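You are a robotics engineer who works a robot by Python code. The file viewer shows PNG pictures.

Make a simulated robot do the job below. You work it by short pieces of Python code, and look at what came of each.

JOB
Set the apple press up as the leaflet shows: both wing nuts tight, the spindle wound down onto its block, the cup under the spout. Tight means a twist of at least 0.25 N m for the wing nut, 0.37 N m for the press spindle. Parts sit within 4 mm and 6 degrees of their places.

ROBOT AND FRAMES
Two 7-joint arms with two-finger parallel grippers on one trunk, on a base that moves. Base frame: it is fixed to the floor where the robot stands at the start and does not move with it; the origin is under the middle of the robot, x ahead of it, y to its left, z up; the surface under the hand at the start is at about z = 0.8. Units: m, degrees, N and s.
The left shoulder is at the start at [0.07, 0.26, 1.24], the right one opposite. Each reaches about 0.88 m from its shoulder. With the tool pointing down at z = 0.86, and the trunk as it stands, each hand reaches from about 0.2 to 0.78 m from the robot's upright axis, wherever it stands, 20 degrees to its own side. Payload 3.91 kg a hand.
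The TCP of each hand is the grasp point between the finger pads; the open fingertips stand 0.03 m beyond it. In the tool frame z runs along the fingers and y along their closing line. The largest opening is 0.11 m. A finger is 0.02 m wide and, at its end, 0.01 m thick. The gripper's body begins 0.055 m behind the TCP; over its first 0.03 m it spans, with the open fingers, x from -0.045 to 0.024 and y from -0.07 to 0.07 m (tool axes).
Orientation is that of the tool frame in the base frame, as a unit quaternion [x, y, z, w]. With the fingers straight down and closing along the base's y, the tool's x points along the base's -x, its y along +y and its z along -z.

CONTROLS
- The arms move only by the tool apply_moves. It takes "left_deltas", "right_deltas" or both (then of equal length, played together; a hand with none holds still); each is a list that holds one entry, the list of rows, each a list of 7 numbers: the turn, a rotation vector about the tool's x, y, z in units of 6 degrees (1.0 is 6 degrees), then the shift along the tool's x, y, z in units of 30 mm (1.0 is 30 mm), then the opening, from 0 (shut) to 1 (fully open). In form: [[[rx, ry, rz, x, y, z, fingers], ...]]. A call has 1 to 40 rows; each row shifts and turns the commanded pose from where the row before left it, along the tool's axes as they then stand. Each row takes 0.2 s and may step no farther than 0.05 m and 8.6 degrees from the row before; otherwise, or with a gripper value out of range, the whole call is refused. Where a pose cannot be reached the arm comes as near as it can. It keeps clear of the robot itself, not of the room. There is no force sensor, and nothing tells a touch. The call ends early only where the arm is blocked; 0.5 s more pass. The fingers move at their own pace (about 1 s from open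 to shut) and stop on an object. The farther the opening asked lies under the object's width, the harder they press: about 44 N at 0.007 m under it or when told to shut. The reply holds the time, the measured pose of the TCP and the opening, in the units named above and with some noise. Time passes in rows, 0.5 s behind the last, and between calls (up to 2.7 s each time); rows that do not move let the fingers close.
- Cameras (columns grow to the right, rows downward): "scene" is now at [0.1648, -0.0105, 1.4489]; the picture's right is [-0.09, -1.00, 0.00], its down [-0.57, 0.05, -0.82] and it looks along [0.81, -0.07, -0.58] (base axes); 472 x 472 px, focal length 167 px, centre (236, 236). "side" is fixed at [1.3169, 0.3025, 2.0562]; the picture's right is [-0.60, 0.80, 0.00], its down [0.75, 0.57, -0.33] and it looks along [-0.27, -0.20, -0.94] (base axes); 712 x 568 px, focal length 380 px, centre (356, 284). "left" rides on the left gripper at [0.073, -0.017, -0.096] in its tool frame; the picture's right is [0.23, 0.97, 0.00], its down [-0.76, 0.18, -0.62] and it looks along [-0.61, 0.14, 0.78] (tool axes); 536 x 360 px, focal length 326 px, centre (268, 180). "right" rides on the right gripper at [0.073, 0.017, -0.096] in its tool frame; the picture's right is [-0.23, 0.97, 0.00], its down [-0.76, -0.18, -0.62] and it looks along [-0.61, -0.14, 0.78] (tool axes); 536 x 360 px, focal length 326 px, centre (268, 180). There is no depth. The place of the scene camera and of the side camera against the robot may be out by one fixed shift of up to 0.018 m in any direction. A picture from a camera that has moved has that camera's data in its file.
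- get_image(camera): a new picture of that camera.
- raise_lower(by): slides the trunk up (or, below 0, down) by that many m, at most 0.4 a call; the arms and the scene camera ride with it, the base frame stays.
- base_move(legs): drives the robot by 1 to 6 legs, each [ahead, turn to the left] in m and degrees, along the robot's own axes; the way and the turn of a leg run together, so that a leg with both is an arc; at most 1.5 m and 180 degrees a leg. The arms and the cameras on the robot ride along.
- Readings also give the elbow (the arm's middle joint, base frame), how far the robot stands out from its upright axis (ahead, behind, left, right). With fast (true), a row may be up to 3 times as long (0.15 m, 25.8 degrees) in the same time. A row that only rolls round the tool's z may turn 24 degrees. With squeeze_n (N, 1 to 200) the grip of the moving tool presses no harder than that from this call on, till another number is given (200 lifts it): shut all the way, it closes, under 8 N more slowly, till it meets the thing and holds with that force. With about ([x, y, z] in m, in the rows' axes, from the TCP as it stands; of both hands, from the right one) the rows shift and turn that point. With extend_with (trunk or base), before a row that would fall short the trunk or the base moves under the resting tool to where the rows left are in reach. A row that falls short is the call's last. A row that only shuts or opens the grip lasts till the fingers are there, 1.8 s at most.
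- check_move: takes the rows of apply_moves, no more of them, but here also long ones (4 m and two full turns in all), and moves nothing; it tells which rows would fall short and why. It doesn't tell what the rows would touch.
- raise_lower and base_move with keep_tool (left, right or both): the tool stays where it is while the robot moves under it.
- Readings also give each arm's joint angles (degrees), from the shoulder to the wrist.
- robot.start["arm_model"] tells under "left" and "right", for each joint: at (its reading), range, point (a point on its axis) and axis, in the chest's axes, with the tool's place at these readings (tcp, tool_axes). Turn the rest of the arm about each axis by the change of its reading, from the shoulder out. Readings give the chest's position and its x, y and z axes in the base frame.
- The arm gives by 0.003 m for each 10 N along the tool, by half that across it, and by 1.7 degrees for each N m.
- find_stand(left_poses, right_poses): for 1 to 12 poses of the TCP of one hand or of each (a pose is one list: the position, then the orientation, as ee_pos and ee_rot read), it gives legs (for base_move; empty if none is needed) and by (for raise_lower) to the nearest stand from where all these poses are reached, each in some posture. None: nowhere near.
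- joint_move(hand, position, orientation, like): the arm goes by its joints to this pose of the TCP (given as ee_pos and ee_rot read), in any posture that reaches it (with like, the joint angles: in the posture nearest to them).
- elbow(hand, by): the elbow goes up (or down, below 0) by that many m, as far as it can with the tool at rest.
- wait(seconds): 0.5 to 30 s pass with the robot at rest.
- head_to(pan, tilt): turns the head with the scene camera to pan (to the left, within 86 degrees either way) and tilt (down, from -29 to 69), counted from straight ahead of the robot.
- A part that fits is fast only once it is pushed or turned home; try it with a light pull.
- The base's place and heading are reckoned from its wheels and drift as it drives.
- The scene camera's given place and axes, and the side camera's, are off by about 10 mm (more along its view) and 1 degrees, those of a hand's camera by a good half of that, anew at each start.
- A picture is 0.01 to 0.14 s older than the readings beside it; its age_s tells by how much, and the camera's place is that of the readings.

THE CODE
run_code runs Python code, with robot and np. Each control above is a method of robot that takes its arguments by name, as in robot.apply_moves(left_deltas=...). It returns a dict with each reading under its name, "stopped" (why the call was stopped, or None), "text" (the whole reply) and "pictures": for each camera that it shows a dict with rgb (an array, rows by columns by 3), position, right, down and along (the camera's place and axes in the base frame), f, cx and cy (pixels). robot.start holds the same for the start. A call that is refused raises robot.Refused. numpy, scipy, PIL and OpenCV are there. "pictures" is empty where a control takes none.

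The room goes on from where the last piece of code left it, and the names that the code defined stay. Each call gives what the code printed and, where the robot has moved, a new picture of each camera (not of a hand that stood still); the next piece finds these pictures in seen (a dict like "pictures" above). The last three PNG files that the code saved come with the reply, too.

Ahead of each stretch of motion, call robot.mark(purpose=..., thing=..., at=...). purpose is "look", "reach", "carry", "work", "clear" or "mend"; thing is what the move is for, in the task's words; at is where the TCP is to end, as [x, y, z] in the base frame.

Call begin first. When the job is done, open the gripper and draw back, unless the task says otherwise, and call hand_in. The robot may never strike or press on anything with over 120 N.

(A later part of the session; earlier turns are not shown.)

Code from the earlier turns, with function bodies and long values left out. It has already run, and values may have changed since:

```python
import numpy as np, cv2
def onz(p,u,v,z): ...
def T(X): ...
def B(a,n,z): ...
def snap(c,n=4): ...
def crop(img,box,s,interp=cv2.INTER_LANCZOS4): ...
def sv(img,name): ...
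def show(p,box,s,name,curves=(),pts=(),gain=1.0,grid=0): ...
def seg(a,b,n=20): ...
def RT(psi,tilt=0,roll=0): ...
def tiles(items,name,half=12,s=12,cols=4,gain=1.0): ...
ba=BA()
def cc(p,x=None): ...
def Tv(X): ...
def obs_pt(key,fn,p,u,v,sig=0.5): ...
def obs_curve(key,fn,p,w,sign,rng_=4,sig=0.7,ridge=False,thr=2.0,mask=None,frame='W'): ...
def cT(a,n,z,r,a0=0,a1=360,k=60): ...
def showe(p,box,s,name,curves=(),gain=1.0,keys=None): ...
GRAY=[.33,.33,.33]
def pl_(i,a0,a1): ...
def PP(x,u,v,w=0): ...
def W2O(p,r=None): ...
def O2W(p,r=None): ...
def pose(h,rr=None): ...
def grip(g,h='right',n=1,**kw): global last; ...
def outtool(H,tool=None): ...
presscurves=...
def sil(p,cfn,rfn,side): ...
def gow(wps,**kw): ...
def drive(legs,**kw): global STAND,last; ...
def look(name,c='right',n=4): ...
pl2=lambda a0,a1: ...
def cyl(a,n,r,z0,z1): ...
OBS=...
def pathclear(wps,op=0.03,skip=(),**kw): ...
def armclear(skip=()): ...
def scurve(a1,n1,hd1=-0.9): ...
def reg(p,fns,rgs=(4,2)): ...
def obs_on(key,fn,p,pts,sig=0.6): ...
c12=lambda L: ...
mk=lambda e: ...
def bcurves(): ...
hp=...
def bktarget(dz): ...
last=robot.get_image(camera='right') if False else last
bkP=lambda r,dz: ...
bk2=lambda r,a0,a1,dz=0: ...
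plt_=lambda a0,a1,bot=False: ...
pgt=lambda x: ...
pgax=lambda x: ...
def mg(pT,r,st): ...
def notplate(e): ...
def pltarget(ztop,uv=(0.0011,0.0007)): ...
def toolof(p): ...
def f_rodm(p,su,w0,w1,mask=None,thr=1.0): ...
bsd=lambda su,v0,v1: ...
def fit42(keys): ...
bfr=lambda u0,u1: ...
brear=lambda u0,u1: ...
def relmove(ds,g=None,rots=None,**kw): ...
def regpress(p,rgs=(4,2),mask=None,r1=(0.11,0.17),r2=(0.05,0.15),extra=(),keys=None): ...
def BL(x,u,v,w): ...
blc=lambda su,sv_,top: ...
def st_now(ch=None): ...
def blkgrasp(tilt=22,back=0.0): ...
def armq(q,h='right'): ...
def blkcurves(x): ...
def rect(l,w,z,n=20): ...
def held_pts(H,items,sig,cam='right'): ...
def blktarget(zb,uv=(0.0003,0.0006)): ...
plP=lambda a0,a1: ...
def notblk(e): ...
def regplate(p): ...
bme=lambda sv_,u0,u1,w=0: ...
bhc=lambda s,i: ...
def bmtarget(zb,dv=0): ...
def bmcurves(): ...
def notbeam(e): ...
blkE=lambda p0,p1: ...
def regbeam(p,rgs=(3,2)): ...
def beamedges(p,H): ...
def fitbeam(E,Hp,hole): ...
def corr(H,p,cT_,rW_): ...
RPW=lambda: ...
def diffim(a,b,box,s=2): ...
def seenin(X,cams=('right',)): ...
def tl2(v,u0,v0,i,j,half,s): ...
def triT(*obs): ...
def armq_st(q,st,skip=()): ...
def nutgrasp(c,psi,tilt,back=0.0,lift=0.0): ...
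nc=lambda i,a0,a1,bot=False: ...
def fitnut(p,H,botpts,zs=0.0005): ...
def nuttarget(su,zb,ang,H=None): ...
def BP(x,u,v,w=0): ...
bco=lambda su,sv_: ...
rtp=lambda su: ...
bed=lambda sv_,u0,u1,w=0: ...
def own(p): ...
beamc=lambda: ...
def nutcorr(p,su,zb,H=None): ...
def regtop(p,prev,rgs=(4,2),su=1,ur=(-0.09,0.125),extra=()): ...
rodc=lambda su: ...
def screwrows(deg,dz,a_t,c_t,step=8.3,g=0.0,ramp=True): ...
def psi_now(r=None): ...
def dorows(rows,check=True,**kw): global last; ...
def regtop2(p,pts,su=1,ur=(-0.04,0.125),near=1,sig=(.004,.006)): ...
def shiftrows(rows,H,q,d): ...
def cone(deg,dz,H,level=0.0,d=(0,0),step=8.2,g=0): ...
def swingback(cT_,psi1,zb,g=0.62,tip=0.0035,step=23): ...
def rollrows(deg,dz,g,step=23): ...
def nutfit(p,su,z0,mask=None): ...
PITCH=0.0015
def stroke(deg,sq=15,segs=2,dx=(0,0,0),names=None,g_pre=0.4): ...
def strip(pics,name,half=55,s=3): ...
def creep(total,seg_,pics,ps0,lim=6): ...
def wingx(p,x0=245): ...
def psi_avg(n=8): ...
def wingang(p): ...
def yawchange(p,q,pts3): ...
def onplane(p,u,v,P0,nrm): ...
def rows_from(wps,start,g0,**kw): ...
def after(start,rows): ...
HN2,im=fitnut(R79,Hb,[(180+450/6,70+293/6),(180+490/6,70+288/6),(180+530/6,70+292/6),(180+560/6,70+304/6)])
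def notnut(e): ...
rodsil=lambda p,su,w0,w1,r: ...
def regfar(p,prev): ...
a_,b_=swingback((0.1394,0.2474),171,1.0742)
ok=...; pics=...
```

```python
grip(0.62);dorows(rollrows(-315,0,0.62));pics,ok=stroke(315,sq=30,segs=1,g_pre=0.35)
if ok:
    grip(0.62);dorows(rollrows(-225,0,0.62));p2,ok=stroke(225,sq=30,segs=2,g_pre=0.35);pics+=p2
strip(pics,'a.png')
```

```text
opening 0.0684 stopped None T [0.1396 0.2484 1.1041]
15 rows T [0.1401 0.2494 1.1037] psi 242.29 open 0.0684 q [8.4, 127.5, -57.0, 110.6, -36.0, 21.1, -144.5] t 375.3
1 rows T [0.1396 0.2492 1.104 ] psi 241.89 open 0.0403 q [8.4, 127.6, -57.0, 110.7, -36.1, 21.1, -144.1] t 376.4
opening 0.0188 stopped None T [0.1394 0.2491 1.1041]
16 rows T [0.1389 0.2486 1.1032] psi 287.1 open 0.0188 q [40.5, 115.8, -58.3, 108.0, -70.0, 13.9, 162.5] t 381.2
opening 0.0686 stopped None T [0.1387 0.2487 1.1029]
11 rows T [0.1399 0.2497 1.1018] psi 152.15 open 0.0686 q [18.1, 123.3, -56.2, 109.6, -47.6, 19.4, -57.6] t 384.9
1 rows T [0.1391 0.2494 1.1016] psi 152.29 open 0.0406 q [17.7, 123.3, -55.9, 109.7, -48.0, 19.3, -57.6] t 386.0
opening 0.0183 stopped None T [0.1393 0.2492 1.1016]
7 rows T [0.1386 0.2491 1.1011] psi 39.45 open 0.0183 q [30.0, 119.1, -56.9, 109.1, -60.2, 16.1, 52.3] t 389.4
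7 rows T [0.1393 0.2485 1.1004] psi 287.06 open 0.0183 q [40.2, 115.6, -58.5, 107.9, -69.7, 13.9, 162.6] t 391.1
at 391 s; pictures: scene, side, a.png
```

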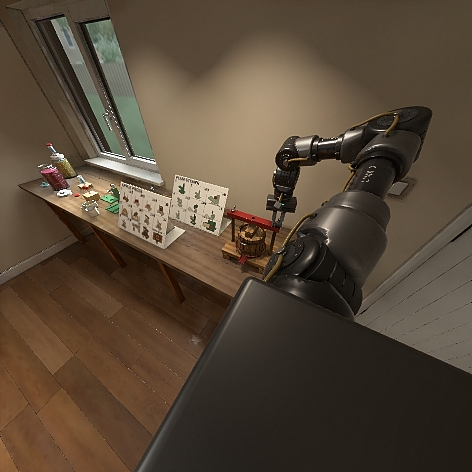

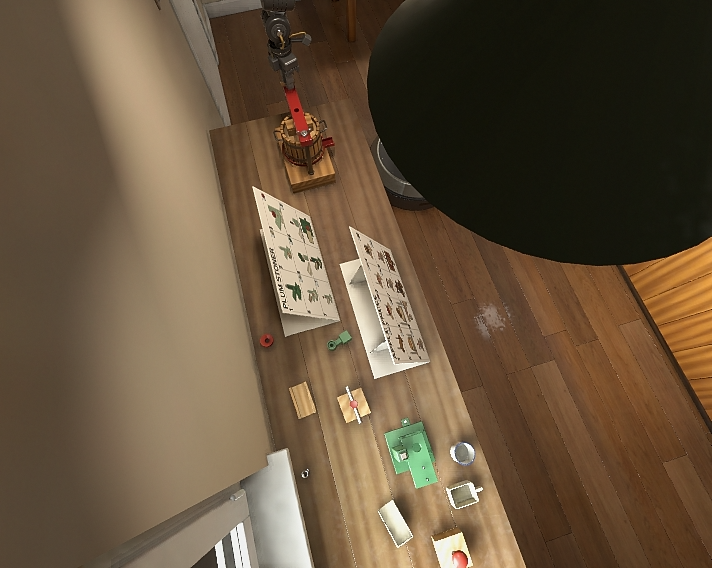

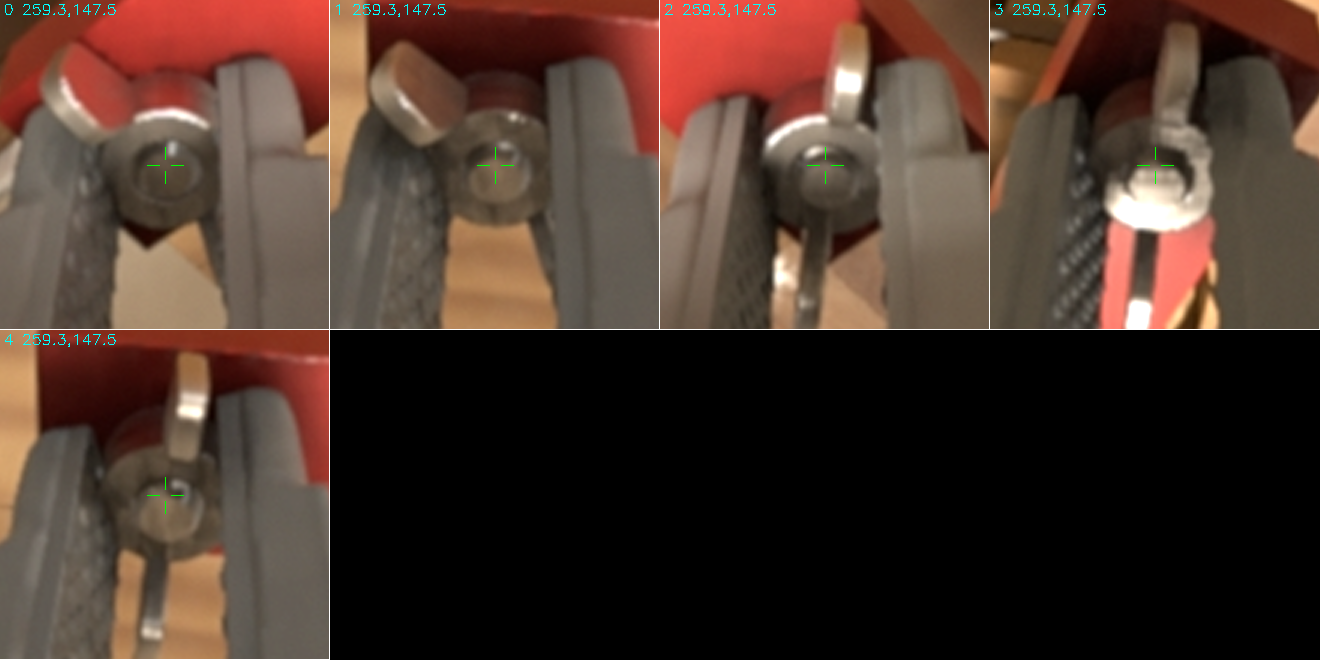

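```python
def tighten(parts,thr,pics,ps0,done=0):
    for d in parts:
        dorows(rollrows(d,-PITCH*d/360,0,step=20));done+=d;pics.append(snap('right',2))
        lag=((psi_now()-(ps0-done))+180)%360-180;print('   lag',round(lag,2))
        if lag>thr or last['right_opening']>O0+0.001: break
    return done,lag
grip(0.62);dorows(rollrows(-315,0,0.62));pa_=psi_now()
dorows([[0,0,0,0,0,-0.0005/0.03,0.35]]);pb_=psi_now();grip(0,squeeze_n=30);O0=last['right_opening'];PS0=np.mean([pa_,pb_,psi_now()]);pics=[snap('right',2)]
done,lag=tighten([90]+[20]*11,0.3,pics,PS0)
strip(pics[-8:],'a.png')
```

```text
opening 0.0684 stopped None T [0.1394 0.2485 1.1019]
15 rows T [0.14   0.2481 1.1016] psi 242.4 open 0.0684 q [8.8, 127.1, -57.3, 110.6, -36.3, 20.9, -144.8] t 395.7
1 rows T [0.1404 0.2488 1.1028] psi 242.04 open 0.0405 q [8.9, 127.1, -57.2, 110.5, -36.4, 21.0, -144.5] t 396.8
opening 0.0189 stopped None T [0.1404 0.2486 1.1029]
6 rows T [0.1404 0.2492 1.1027] psi 151.92 open 0.0189 q [18.9, 123.2, -56.4, 110.0, -48.2, 18.6, -57.3] t 399.6
   lag -0.22
1 rows T [0.1394 0.2492 1.1014] psi 131.94 open 0.0189 q [21.0, 122.4, -56.3, 110.0, -50.7, 18.0, -37.8] t 400.1
   lag -0.19
1 rows T [0.1393 0.2486 1.1013] psi 112.18 open 0.0189 q [22.8, 121.4, -56.1, 109.4, -53.2, 18.0, -18.8] t 400.7
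   lag 0.05
1 rows T [0.1394 0.2476 1.1021] psi 92.02 open 0.0189 q [25.0, 120.7, -56.3, 109.2, -55.4, 17.6, 0.7] t 401.3
   lag -0.12
1 rows T [0.1397 0.2476 1.102 ] psi 72.28 open 0.0189 q [27.2, 119.9, -56.5, 109.0, -57.5, 17.1, 20.0] t 401.9
   lag 0.15
1 rows T [0.1397 0.2476 1.1022] psi 52.33 open 0.0189 q [29.2, 119.3, -56.7, 108.9, -59.4, 16.6, 39.5] t 402.5
   lag 0.2
1 rows T [0.1394 0.2476 1.1021] psi 32.42 open 0.019 q [31.2, 118.6, -57.0, 108.7, -61.3, 16.0, 58.9] t 403.1
   lag 0.29
1 rows T [0.1394 0.2474 1.1019] psi 12.74 open 0.0192 q [33.1, 118.0, -57.3, 108.7, -63.1, 15.4, 78.3] t 403.8
   lag 0.6
at 404 s; pictures: scene, right, side, a.png
```

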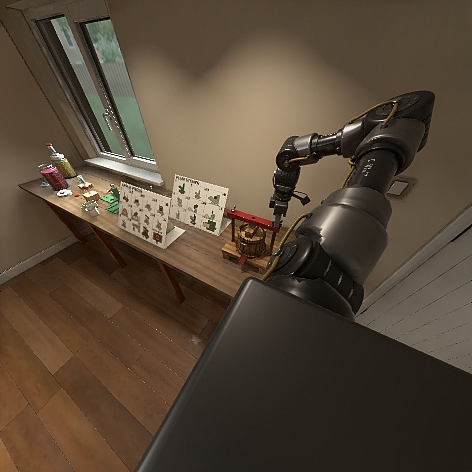

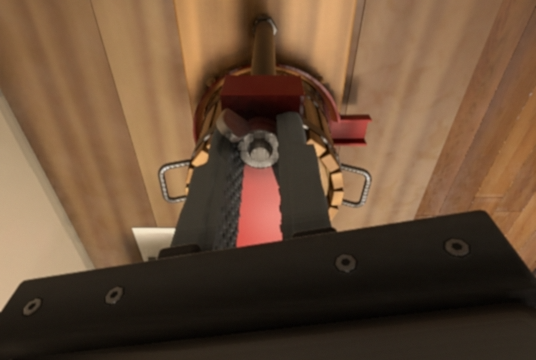

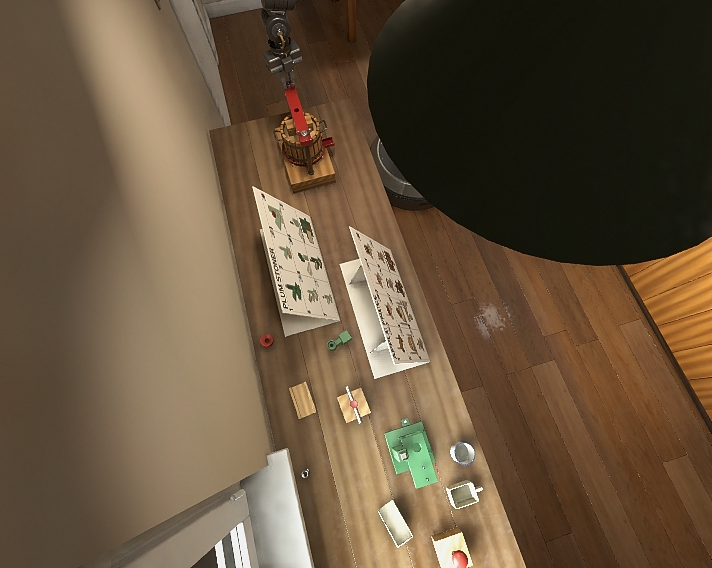

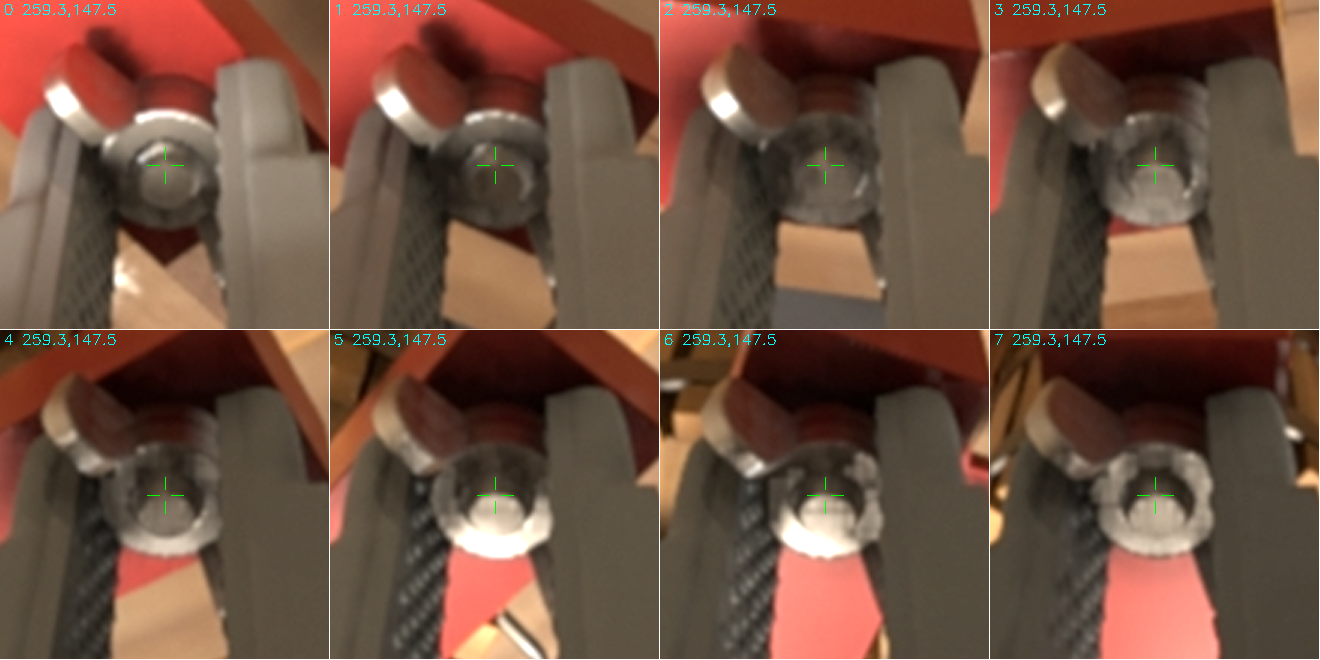

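```python
done,lag=tighten([8],2,pics,PS0,done)
look('R86',n=6);pl_before=psi_now()
grip(0.6)
look('R87',n=6);print('readings',psi_now()-pl_before)
P3=[T(onz(cc(R86),u,v,z)) for u,v,z in[(265,18,0.87),(365,125,0.88),(160,170,0.977),(370,180,0.977),(133,230,0.8),(356,40,0.8),(100,40,0.8),(120,150,0.8),(470,60,0.8),(430,170,0.8),(30,150,0.8)]]
g0=cv2.cvtColor(R86['rgb'],cv2.COLOR_RGB2GRAY);mk_=np.zeros_like(g0);mk_[5:95]=255;mk_[:200,370:]=255;mk_[:215,:130]=255
pts_=cv2.goodFeaturesToTrack(hp(g0),60,0.03,8,mask=mk_)[:,0]+0.5
yawchange(R86,R87,np.array([T(onz(cc(R86),u,v,0.8 if (u<180 or u>356) else 0.9)) for u,v in pts_]))
showe(R87,(0,0,536,260),2.4,'a.png',[beamc(),presscurves(ba.x)[0],pl2(0.0,0.7)(ba.x),pl_(0,0.0,0.7)(ba.x)],gain=1.3)
```

```text
1 rows T [0.1398 0.2472 1.1021] psi 4.46 open 0.0191 q [33.9, 117.8, -57.3, 108.7, -63.9, 15.3, 86.5] t 404.3
   lag 0.33
opening 0.0661 stopped None T [0.1398 0.247  1.1015]
readings -0.5143506315221629
shift mm [-0.27  0.35 -1.02] turn [ 0.025 -0.019 -0.507] rms 39.6
at 405 s; pictures: scene, right, side, a.png
```

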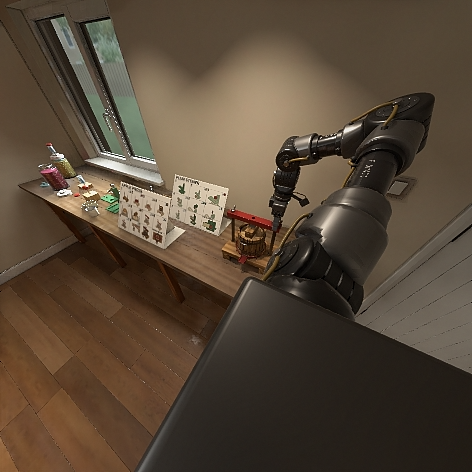

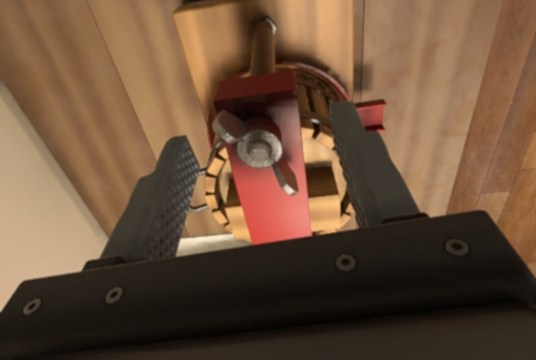

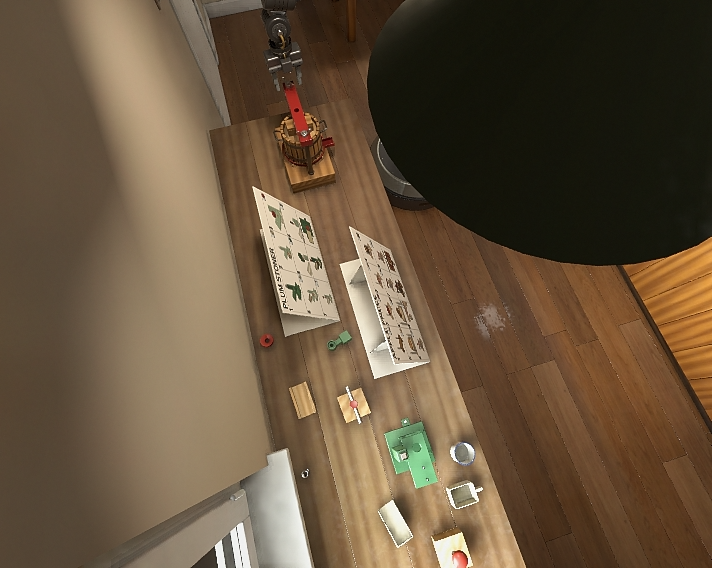

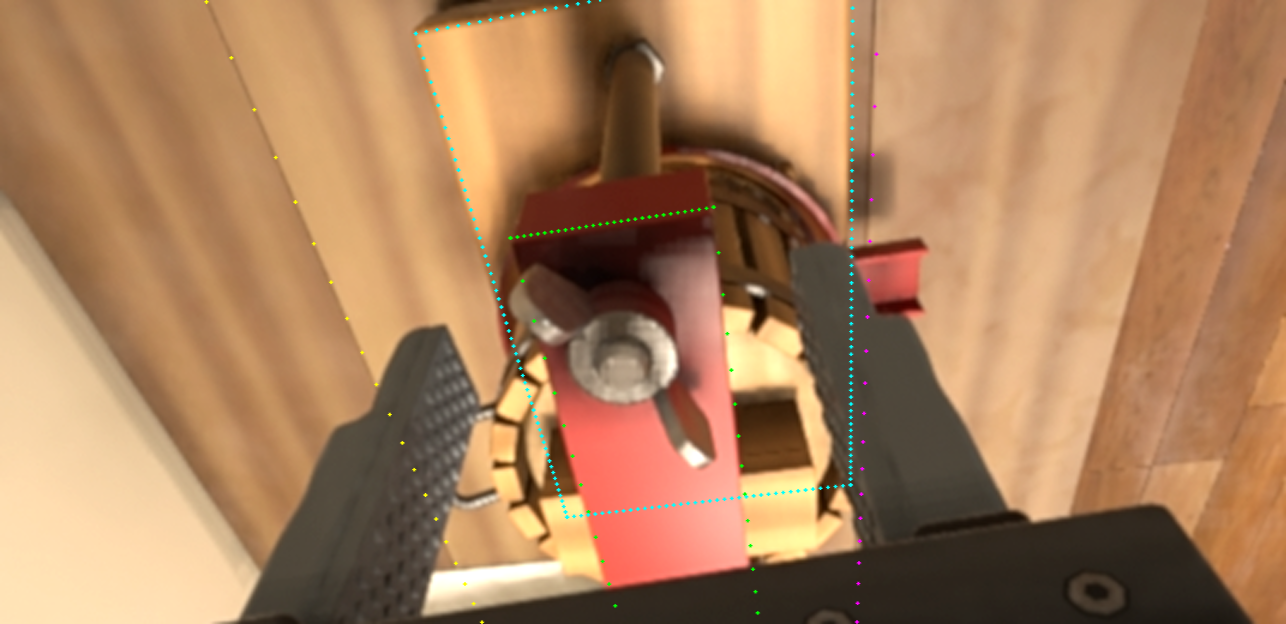

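```python
pa_=psi_now();grip(0,squeeze_n=35);O0=last['right_opening'];PS0=pa_;pics=[snap('right',2)];print(psi_now()-PS0)
done,lag=tighten([12,8,6],0.85,pics,PS0)
strip(pics,'a.png')
look('R88',n=6);pl_before=psi_now()
```

```text
opening 0.0189 stopped None T [0.1404 0.2471 1.1012]
0.06997300249490479
1 rows T [0.1399 0.2471 1.1012] psi 352.75 open 0.0194 q [34.9, 117.3, -57.5, 108.5, -64.9, 15.0, 98.0] t 407.5
   lag 0.8
1 rows T [0.14   0.2471 1.1009] psi 344.94 open 0.0194 q [35.6, 117.0, -57.6, 108.4, -65.6, 14.8, 105.6] t 408.0
   lag 0.99
at 408 s; pictures: scene, right, side, a.png
```

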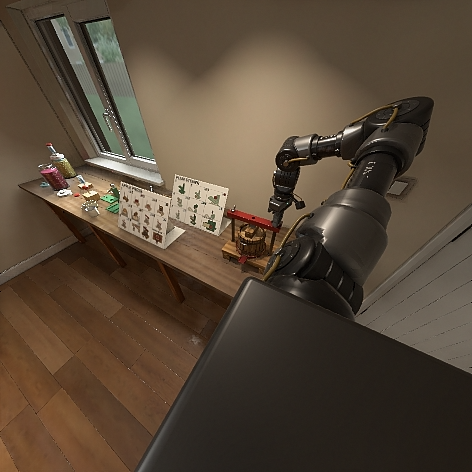

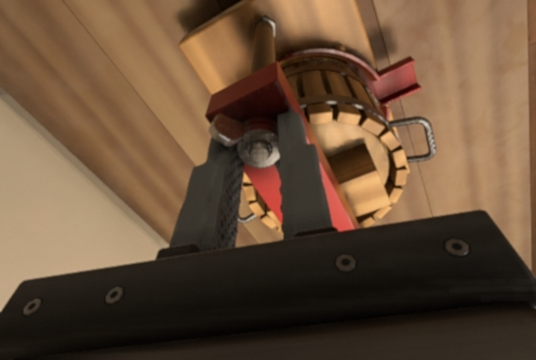

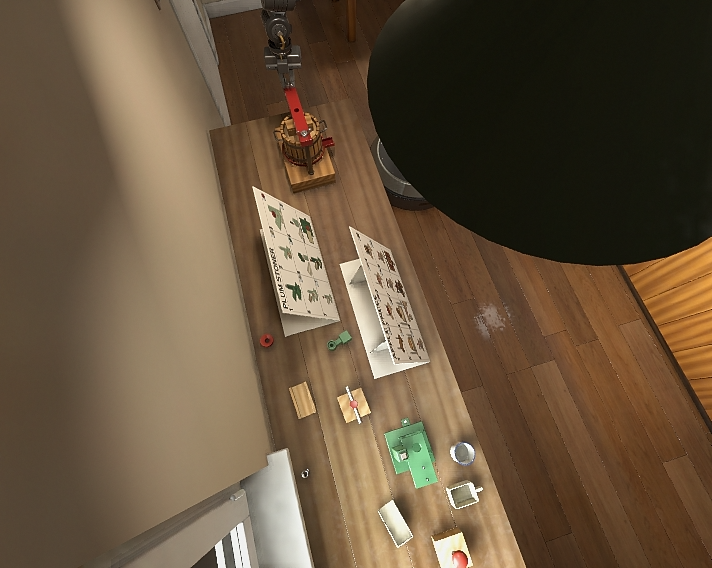

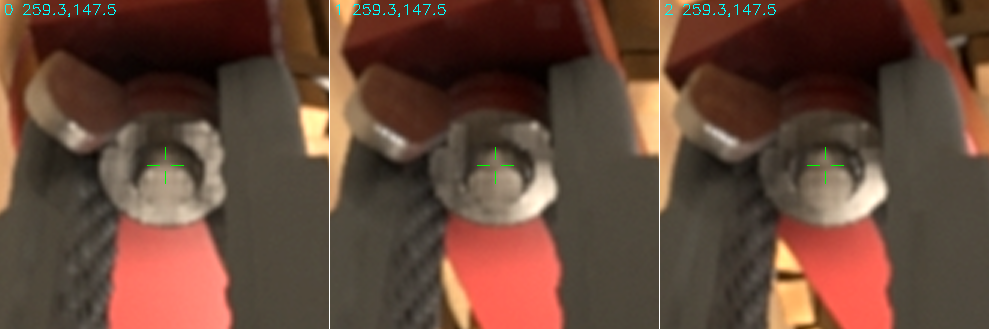

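```python
grip(0.6)
look('R89',n=6);print('readings',psi_now()-pl_before)
g0=cv2.cvtColor(R88['rgb'],cv2.COLOR_RGB2GRAY);mk_=np.zeros_like(g0);mk_[5:85]=255;mk_[:200,385:]=255;mk_[:215,:110]=255
pts_=cv2.goodFeaturesToTrack(hp(g0),60,0.03,8,mask=mk_)[:,0]+0.5
yawchange(R88,R89,np.array([T(onz(cc(R88),u,v,0.8 if (u<180 or u>420) else 0.9)) for u,v in pts_]))
OBS['nutB']=cyl(*PP(ba.x,-0.1083,0)[:2],0.025,1.067,1.09)
its=seenin((1.1888,0.3431,0.89));tiles(its,'a.png',half=80,s=2,cols=4)
```

```text
opening 0.0656 stopped None T [0.1402 0.2476 1.1009]
readings -0.7658313075308456
shift mm [ 0.06 -1.2  -0.85] turn [ 0.328 -0.128 -0.765] rms 101.7
R12 368 125 0.43 [0.952 0.422 1.273]
R28 365 74 0.37 [1.261 0.502 1.253]
R29 482 70 0.17 [1.271 0.436 1.055]
R31 495 66 0.16 [1.274 0.434 1.05 ]
R77 396 18 0.36 [1.389 0.22  1.241]
at 409 s; pictures: scene, right, side, a.png
```

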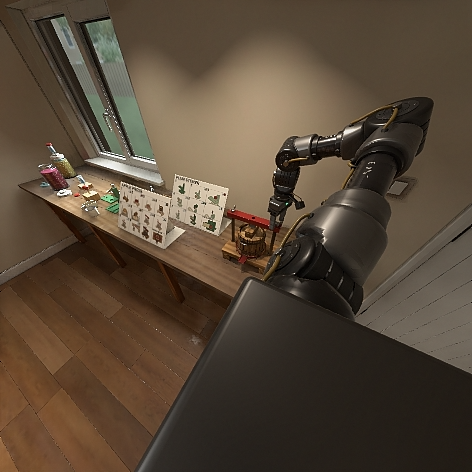

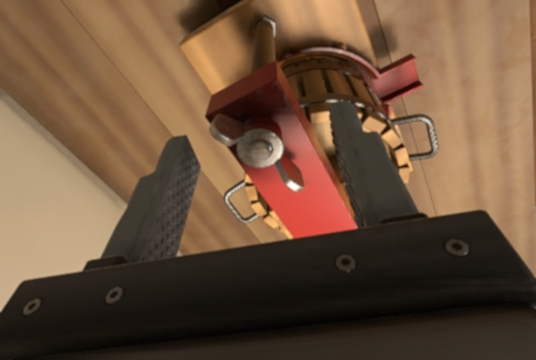

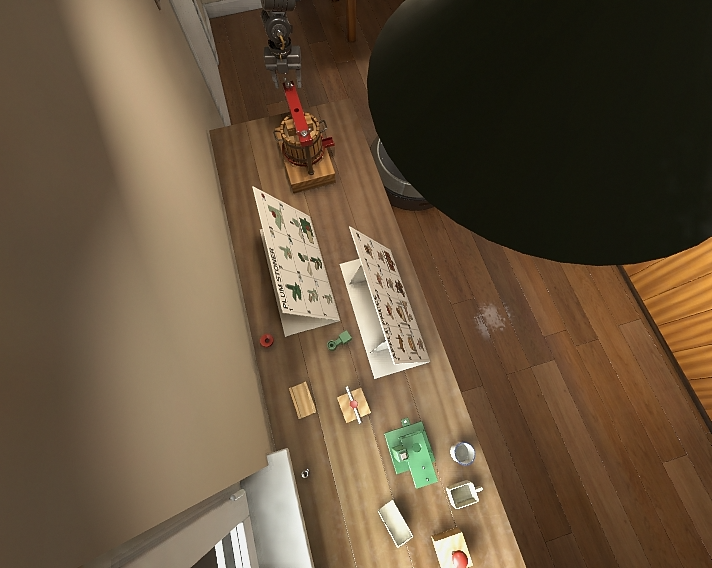

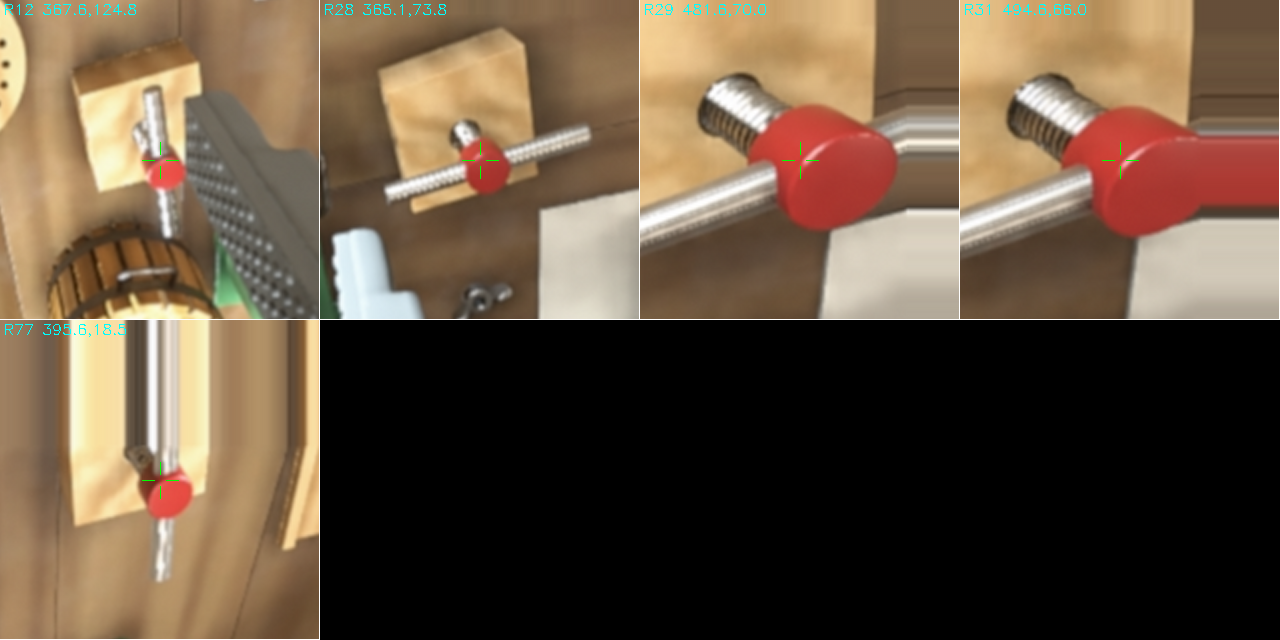

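```python
e1=T(onz(cc(R28),365.1+(388-320-160)/2,73.8+(193-160)/2,0.896));e2=T(onz(cc(R28),365.1+(589-320-160)/2,73.8+(133-160)/2,0.896));d=e2-e1;BD=np.degrees(np.arctan2(-d[1],d[0]))%360;print(e1,e2,BD,np.linalg.norm(d))
SP=(1.1888,0.3431);rs_=RT(BD);print([mg((*SP,z),rs_,(1.0,-0.37,-0.9,1.32)) for z in(0.918,1.1,1.23)])
pn=T(O2W(pose('right')[0]));s0=st_now()
robot.mark(purpose='clear',thing='second wing nut',at=[float(v) for v in W2O(B(pn[0],pn[1],1.16))])
pe=(s0[0]+0.225,s0[1]+0.713,1.16)
st_=pose('right');ps=psi_now()
r1,e1=rows_from([((pn[0],pn[1],1.16),RT(ps+20),0.6)],st_,0.6,v=0.03,w=8.2)
r2=rollrows(-((BD-20-ps-20)%360),0,0.5);e2=after(e1,r2)
r3,_=rows_from([(pe,rs_,0.42)],e2,0.5,w=8.2)
dorows(r1+r2+r3,squeeze_n=200)
robot.mark(purpose='reach',thing='press spindle',at=[float(v) for v in W2O(B(*SP,0.918))])
legs=scurve(1.0,-0.37);print(legs)
drive(legs)
look('R90');look('D90','side')
print(T(O2W(pose('right')[0])))
showe(R90,(0,0,536,300),2.5,'a.png',[cT(*SP,0.907,0.0125,0,360,20),pl_(1,1.0,1.28)(ba.x),ba.x['lfb'][None]])
```

```text
[1.2425 0.3393 0.896 ] [1.1319 0.3462 0.896 ] 183.53126402859405 0.11079590527976771
[(46, -95), (19, -99), (11, -97)]
16 rows T [0.1659 0.2777 1.1592] psi 183.29 open 0.0505 q [8.8, 128.0, -48.1, 100.9, -47.4, 30.5, -90.9] t 412.9
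[[0.5305, -5.16], [0.5305, 5.19]]
stand 13 at [ 1.0194 -0.3681] heading -1.5 stopped None t 419.2
[1.2336 0.3483 1.1595]
at 419 s; pictures: scene, right, left, side, a.png
```

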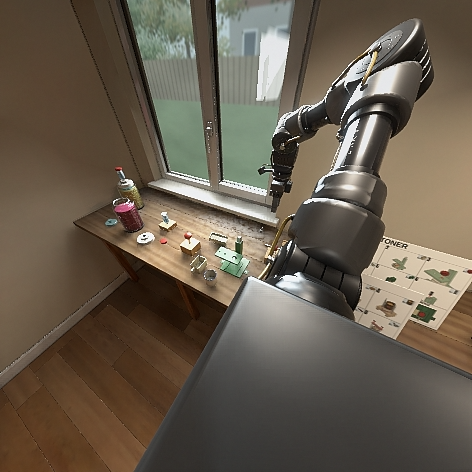

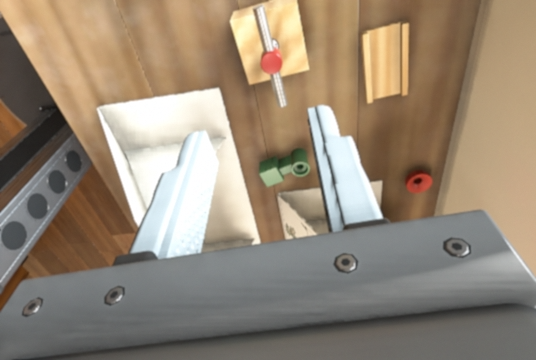

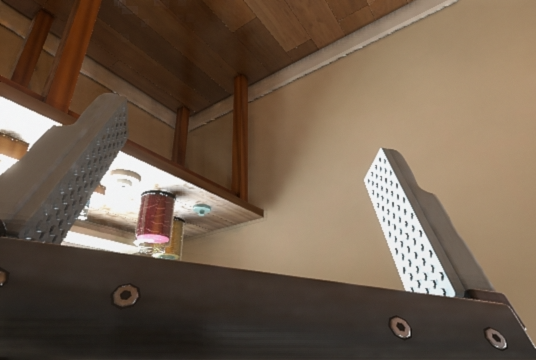

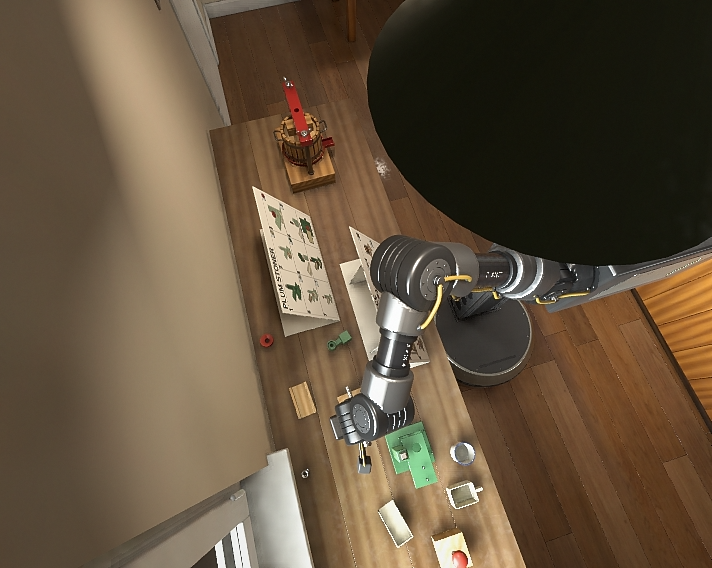

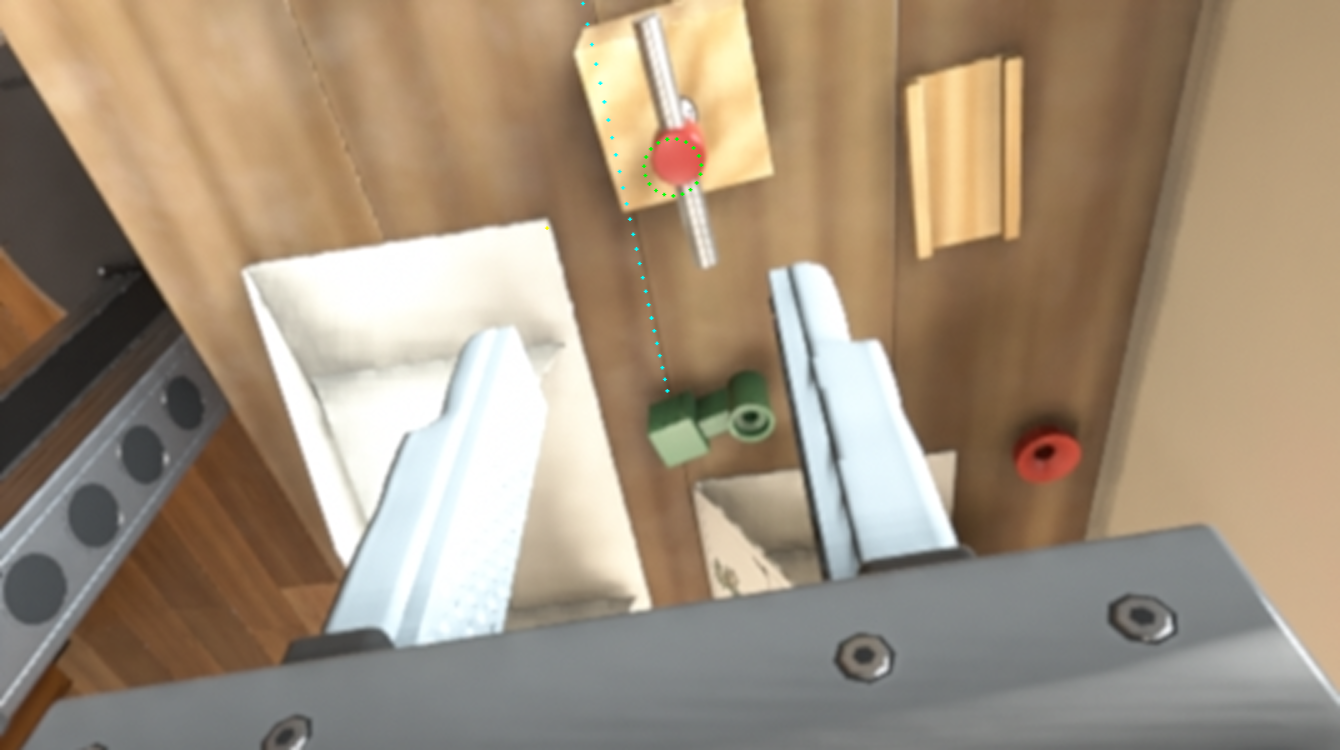

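```python
obs_pt('spt',lambda x:np.array([*SP,0.907]),R90,677/2.5,158/2.5,0.8);obs_pt('lfb','lfb',R90,548/2.5,220/2.5,1.0)
reg(R90,[lambda rg:obs_curve('pk0',pl_(0,1.145,1.28),R90,GRAY,0,rg,ridge=True,thr=0.4),lambda rg:obs_curve('pk1',pl_(1,1.02,1.12),R90,GRAY,0,rg,ridge=True,thr=0.4),lambda rg:obs_curve('pk2',pl2(1.0,1.28),R90,GRAY,0,rg,ridge=True,thr=0.4)],rgs=(3,2))
OBS.pop('basket0',None)
wps=[((SP[0]+0.003,SP[1],1.03),rs_,0.42),((*SP,0.955),rs_,0.42)];print(pathclear(wps,skip=('holder',)))
gow(wps,v=0.035);armclear(skip=('holder',))
look('R91',n=6)
showe(R91,(160,0,380,250),4,'a.png',[cT(*SP,0.907,0.0125,0,360,20),cT(*SP,0.8486,0.009,0,360,20)])
```

```text
{'spt@R90': 0.2, 'lfb@R90': 0.4, 'pk0@R90': 0.8, 'pk1@R90': 0.2, 'pk2@R90': 1.0}
st13 [-0.0097 -0.0286  0.0325] +- [0.0022 0.0008 0.0028]
vR90 [-0.     -0.0002  0.0003  0.0004  0.0002  0.0001] +- [0.0004 0.0004 0.0004 0.001  0.001  0.001 ]
[(0.075, 'apple'), (0.114, 'stoner'), (0.126, 'table'), (0.188, 'sill')]
right 8 rows; err mm [ 0.6  0.  -2.6] deg [ 0.01 -0.1   0.05]
t 421.1 stopped None base [0.644, 0.548, 50.3] chest 1.3189
  left T [ 1.5568 -0.6451  1.2277] [-0.021, 0.975, 0.063, 0.211] open 0.1099 q [-33.8, 129.7, 37.5, 119.2, -46.7, 13.2, 108.1]
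  right T [1.1755 0.377  0.9526] [0.886, 0.464, 0.001, 0.0] open 0.0465 q [10.8, 107.1, -66.9, 97.7, -33.3, 10.3, -94.1]
elbow [1.0622 0.2629 1.4036] wrist [1.1891 0.3435 1.1423] arm [(0.112, 'apple'), (0.19, 'stoner')] hand [(0.077, 'apple'), (0.112, 'stoner'), (0.123, 'table')]
at 421 s; pictures: scene, right, side, a.png
```

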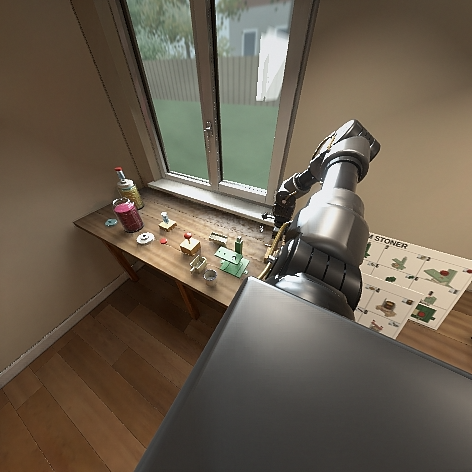

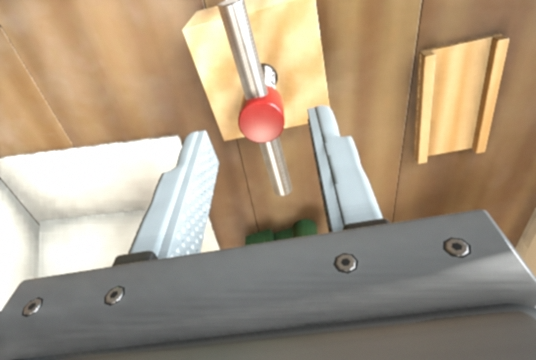

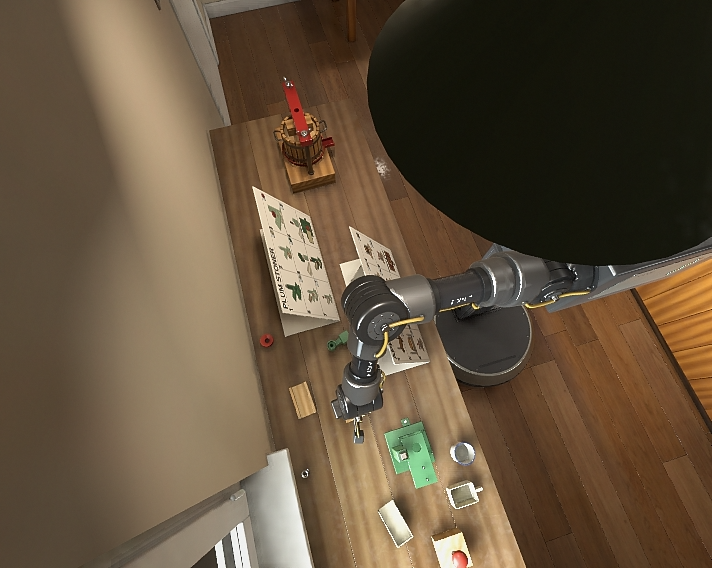

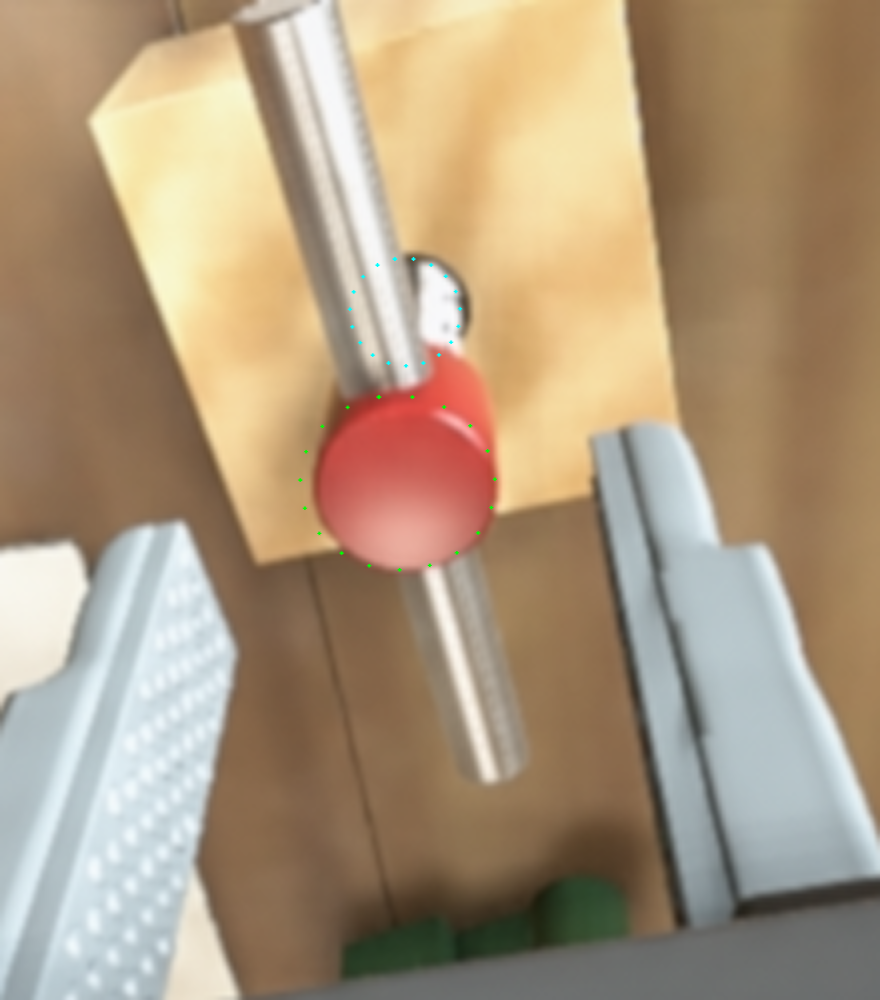

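```python
ba.add('sp',[SP[0],SP[1]+0.001,0.9072,0.0118,0.887,np.radians(BD),0.897,0.005,0.0555],[.003,.003,.001,.002,.005,.05,.003,.001,.003]);ba.add('sph',[SP[0],SP[1]+0.001,0.009],[.003,.003,.001])
spc=lambda zi,a0,a1:(lambda x:cT(*x['sp'][:2],x['sp'][zi],x['sp'][3],a0,a1,60))
def barsil(p,s0,s1,sd):
    def f(x):
        s=x['sp'];u=np.array([np.cos(s[5]),-np.sin(s[5]),0]);c_=np.array([s[0],s[1],s[6]])+np.linspace(s0,s1,20)[:,None]*u
        e=c_-Tv(cc(p,x)['position']);e-=(e@u)[:,None]*u;L=np.linalg.norm(e,axis=1,keepdims=True);e/=L;k=s[7]/L
        return c_+s[7]*(sd*np.sqrt(1-k*k)*np.cross(u,e)-k*e)
    return f
print(cT(0,0,0,1,90,90,1))
for rg in(4,2):
    obs_curve('spc',spc(2,95,275),R91,[1,-1.5,0],0,rg)
    obs_curve('spb',spc(4,-70,-35),R91,[1,-1.5,0],0,rg)
    for sd in(-1,1):
        obs_curve(f'bar{sd}',barsil(R91,-0.05,-0.018,sd),R91,[1,0,-1],0,min(rg,3));obs_curve(f'barf{sd}',barsil(R91,0.025,0.052,sd),R91,[1,0,-1],0,min(rg,3))
        obs_curve(f'hs{sd}',sil(R91,lambda x:seg([*x['sp'][:2],0.892],[*x['sp'][:2],0.905],8),lambda x:x['sp'][3],sd),R91,[1,-1.5,0],0,rg)
    obs_on('hole',lambda x:cT(*x['sph'][:2],0.8486,x['sph'][2],0,360,720),R91,[(160+410/4,253/4),(160+440/4,261/4),(160+460/4,281/4),(160+470/4,305/4),(160+468/4,330/4)],0.5)
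    ba.solve(['sp','sph'],own(R91),verbose=rg==2)
ba.p('sp','sph');print(np.degrees(ba.x['sp'][5]))
showe(R91,(205,0,315,205),5,'a.png',[spc(2,0,360)(ba.x),spc(4,0,360)(ba.x),cT(*ba.x['sph'][:2],0.8486,ba.x['sph'][2],0,360,40)])
```

```text
[[ 0. -1.  0.]]
rms {'spc@R91': 0.3, 'spb@R91': 0.1, 'bar-1@R91': 0.7, 'barf-1@R91': 0.3, 'hs-1@R91': 0.2, 'bar1@R91': 0.7, 'barf1@R91': 0.3, 'hs1@R91': 1.1, 'hole@R91': 0.3}
sp [1.1874 0.3441 0.9075 0.0118 0.8855 3.2087 0.8963 0.006  0.0555] +- [0.0005 0.0001 0.0009 0.0001 0.0012 0.0015 0.0012 0.0001 0.003 ]
sph [1.1886 0.3441 0.0097] +- [0.0004 0.0006 0.0006]
183.845709010364
at 421 s; pictures: a.png
```

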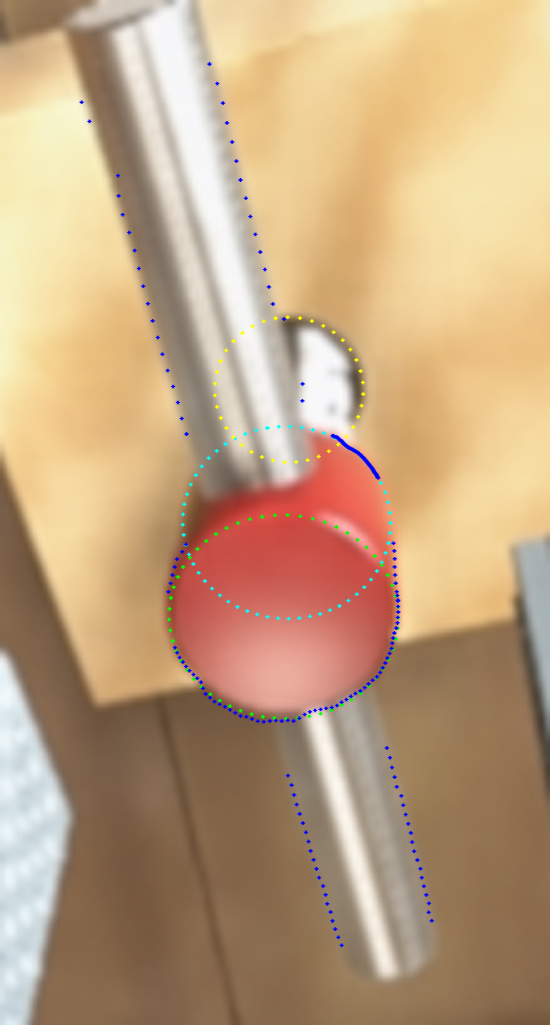

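```python
s_=ba.x['sp'];BD=np.degrees(s_[5]);rs_=RT(BD);pg_=(s_[0],s_[1],0.918)
gow([(pg_,rs_,0.36)],v=0.012)
grip(0)
look('R92',n=6);TOOL92=O2W(*pose('right'));pn=T(TOOL92[0])
robot.mark(purpose='carry',thing='press spindle',at=[float(v) for v in W2O(B(0.248,0.2487,1.15))])
relmove([(0,0,0.075)],v=0.015)
look('R93',n=6)
sv(np.hstack([crop(v['rgb'],(190,0,330,240),4) for v in(R92,R93)]),'a.png')
```

```text
right 5 rows; err mm [-0.3  0.1  1.1] deg [-0.04 -0.04 -0.32]
t 422.9 stopped None base [0.644, 0.548, 50.3] chest 1.3188
  left T [ 1.5569 -0.6452  1.2277] [-0.021, 0.975, 0.063, 0.211] open 0.1099 q [-33.8, 129.8, 37.5, 119.2, -46.7, 13.2, 108.1]
  right T [1.1741 0.3769 0.9194] [0.886, 0.464, 0.0, 0.0] open 0.0398 q [9.8, 102.9, -68.1, 94.6, -31.5, 8.7, -94.9]
opening 0.0231 stopped None T [1.1877 0.3439 0.9188]
right 7 rows; err mm [-0.5  0.1  0.4] deg [ 0.08  0.09 -0.04]
t 425.4 stopped None base [0.644, 0.548, 50.3] chest 1.3188
  left T [ 1.5569 -0.645   1.2277] [-0.021, 0.975, 0.063, 0.211] open 0.1099 q [-33.8, 129.8, 37.5, 119.2, -46.7, 13.2, 108.1]
  right T [1.1735 0.377  0.9954] [0.886, 0.464, 0.0, 0.0] open 0.0231 q [11.1, 112.6, -65.6, 100.9, -34.4, 13.3, -93.1]
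at 425 s; pictures: scene, right, side, a.png
```

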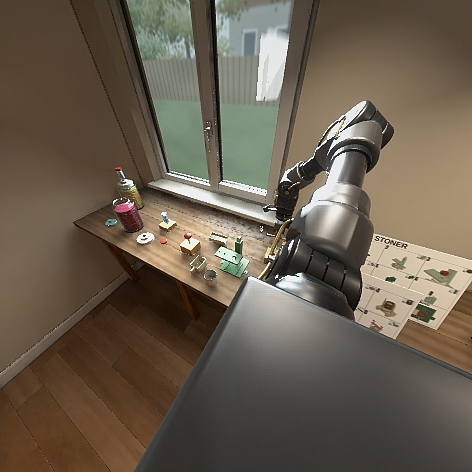

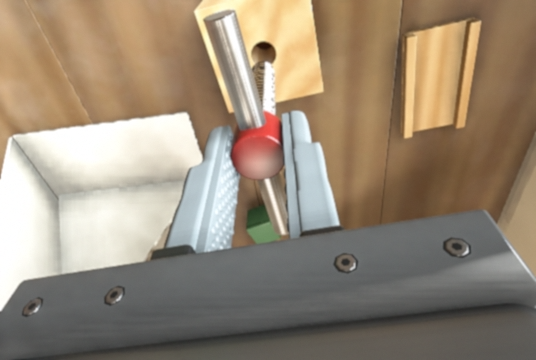

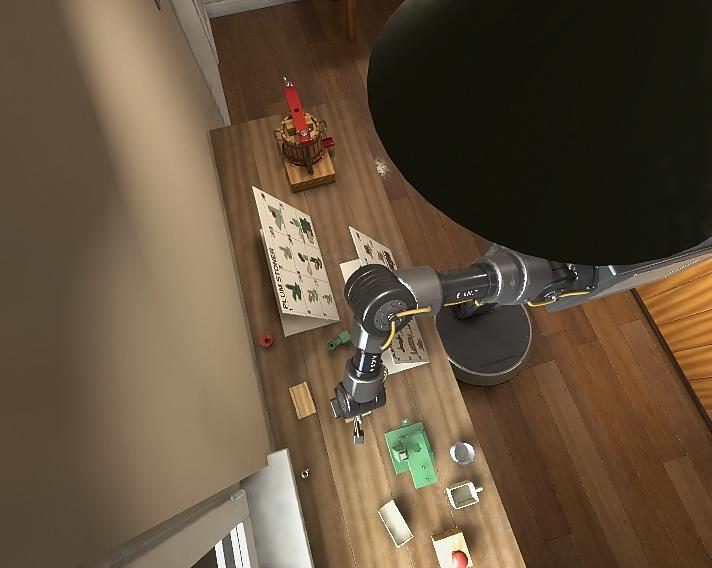

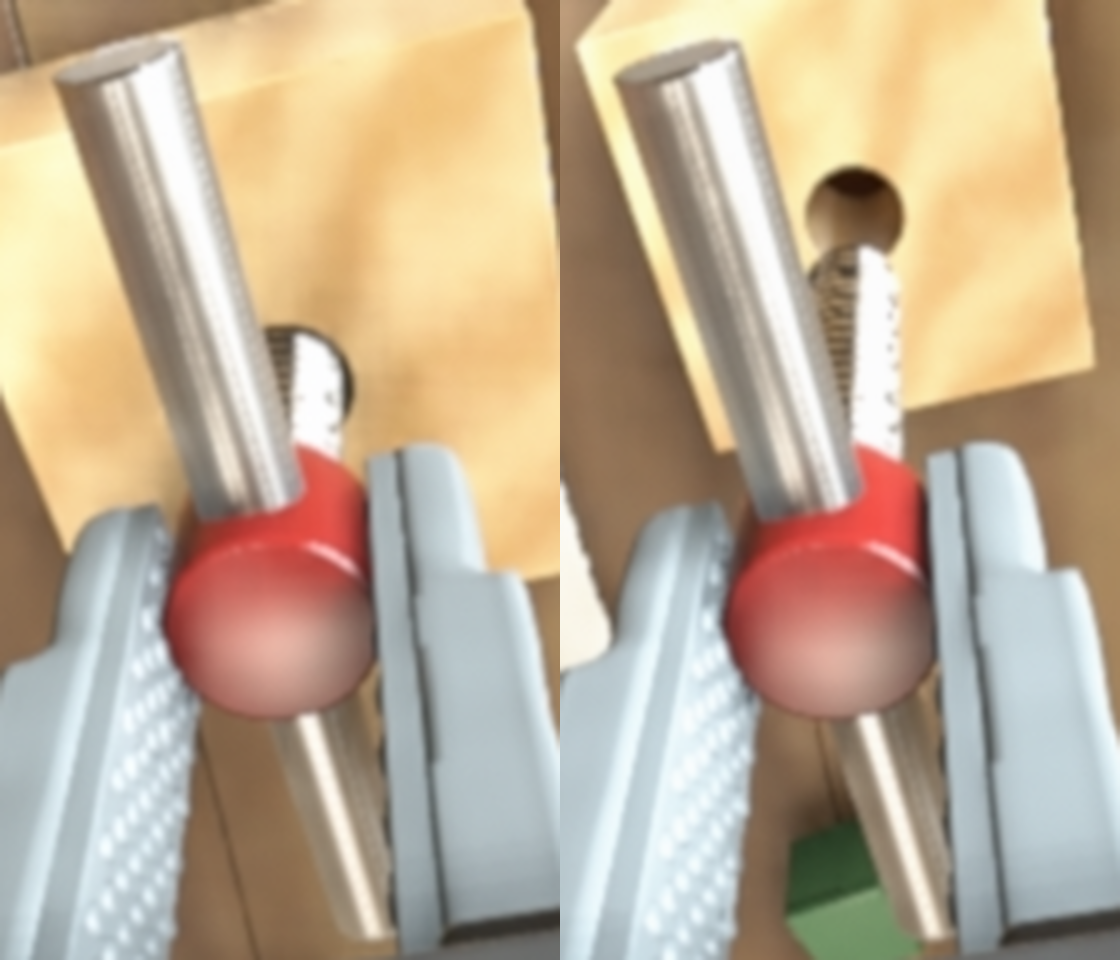

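```python
import inspect
sv(show(R92,(120,0,420,240),4,None),'a.png');sv(show(R93,(120,0,420,240),4,None),'b.png');print(OBS.keys() if isinstance(OBS,dict) else OBS)
```

```text
dict_keys(['apple', 'plum', 'wall', 'sill', 'holder', 'lever', 'ring', 'basket', 'stoner', 'rods', 'board', 'block', 'beam', 'nutA', 'nutB'])
at 425 s; pictures: a.png, b.png
```

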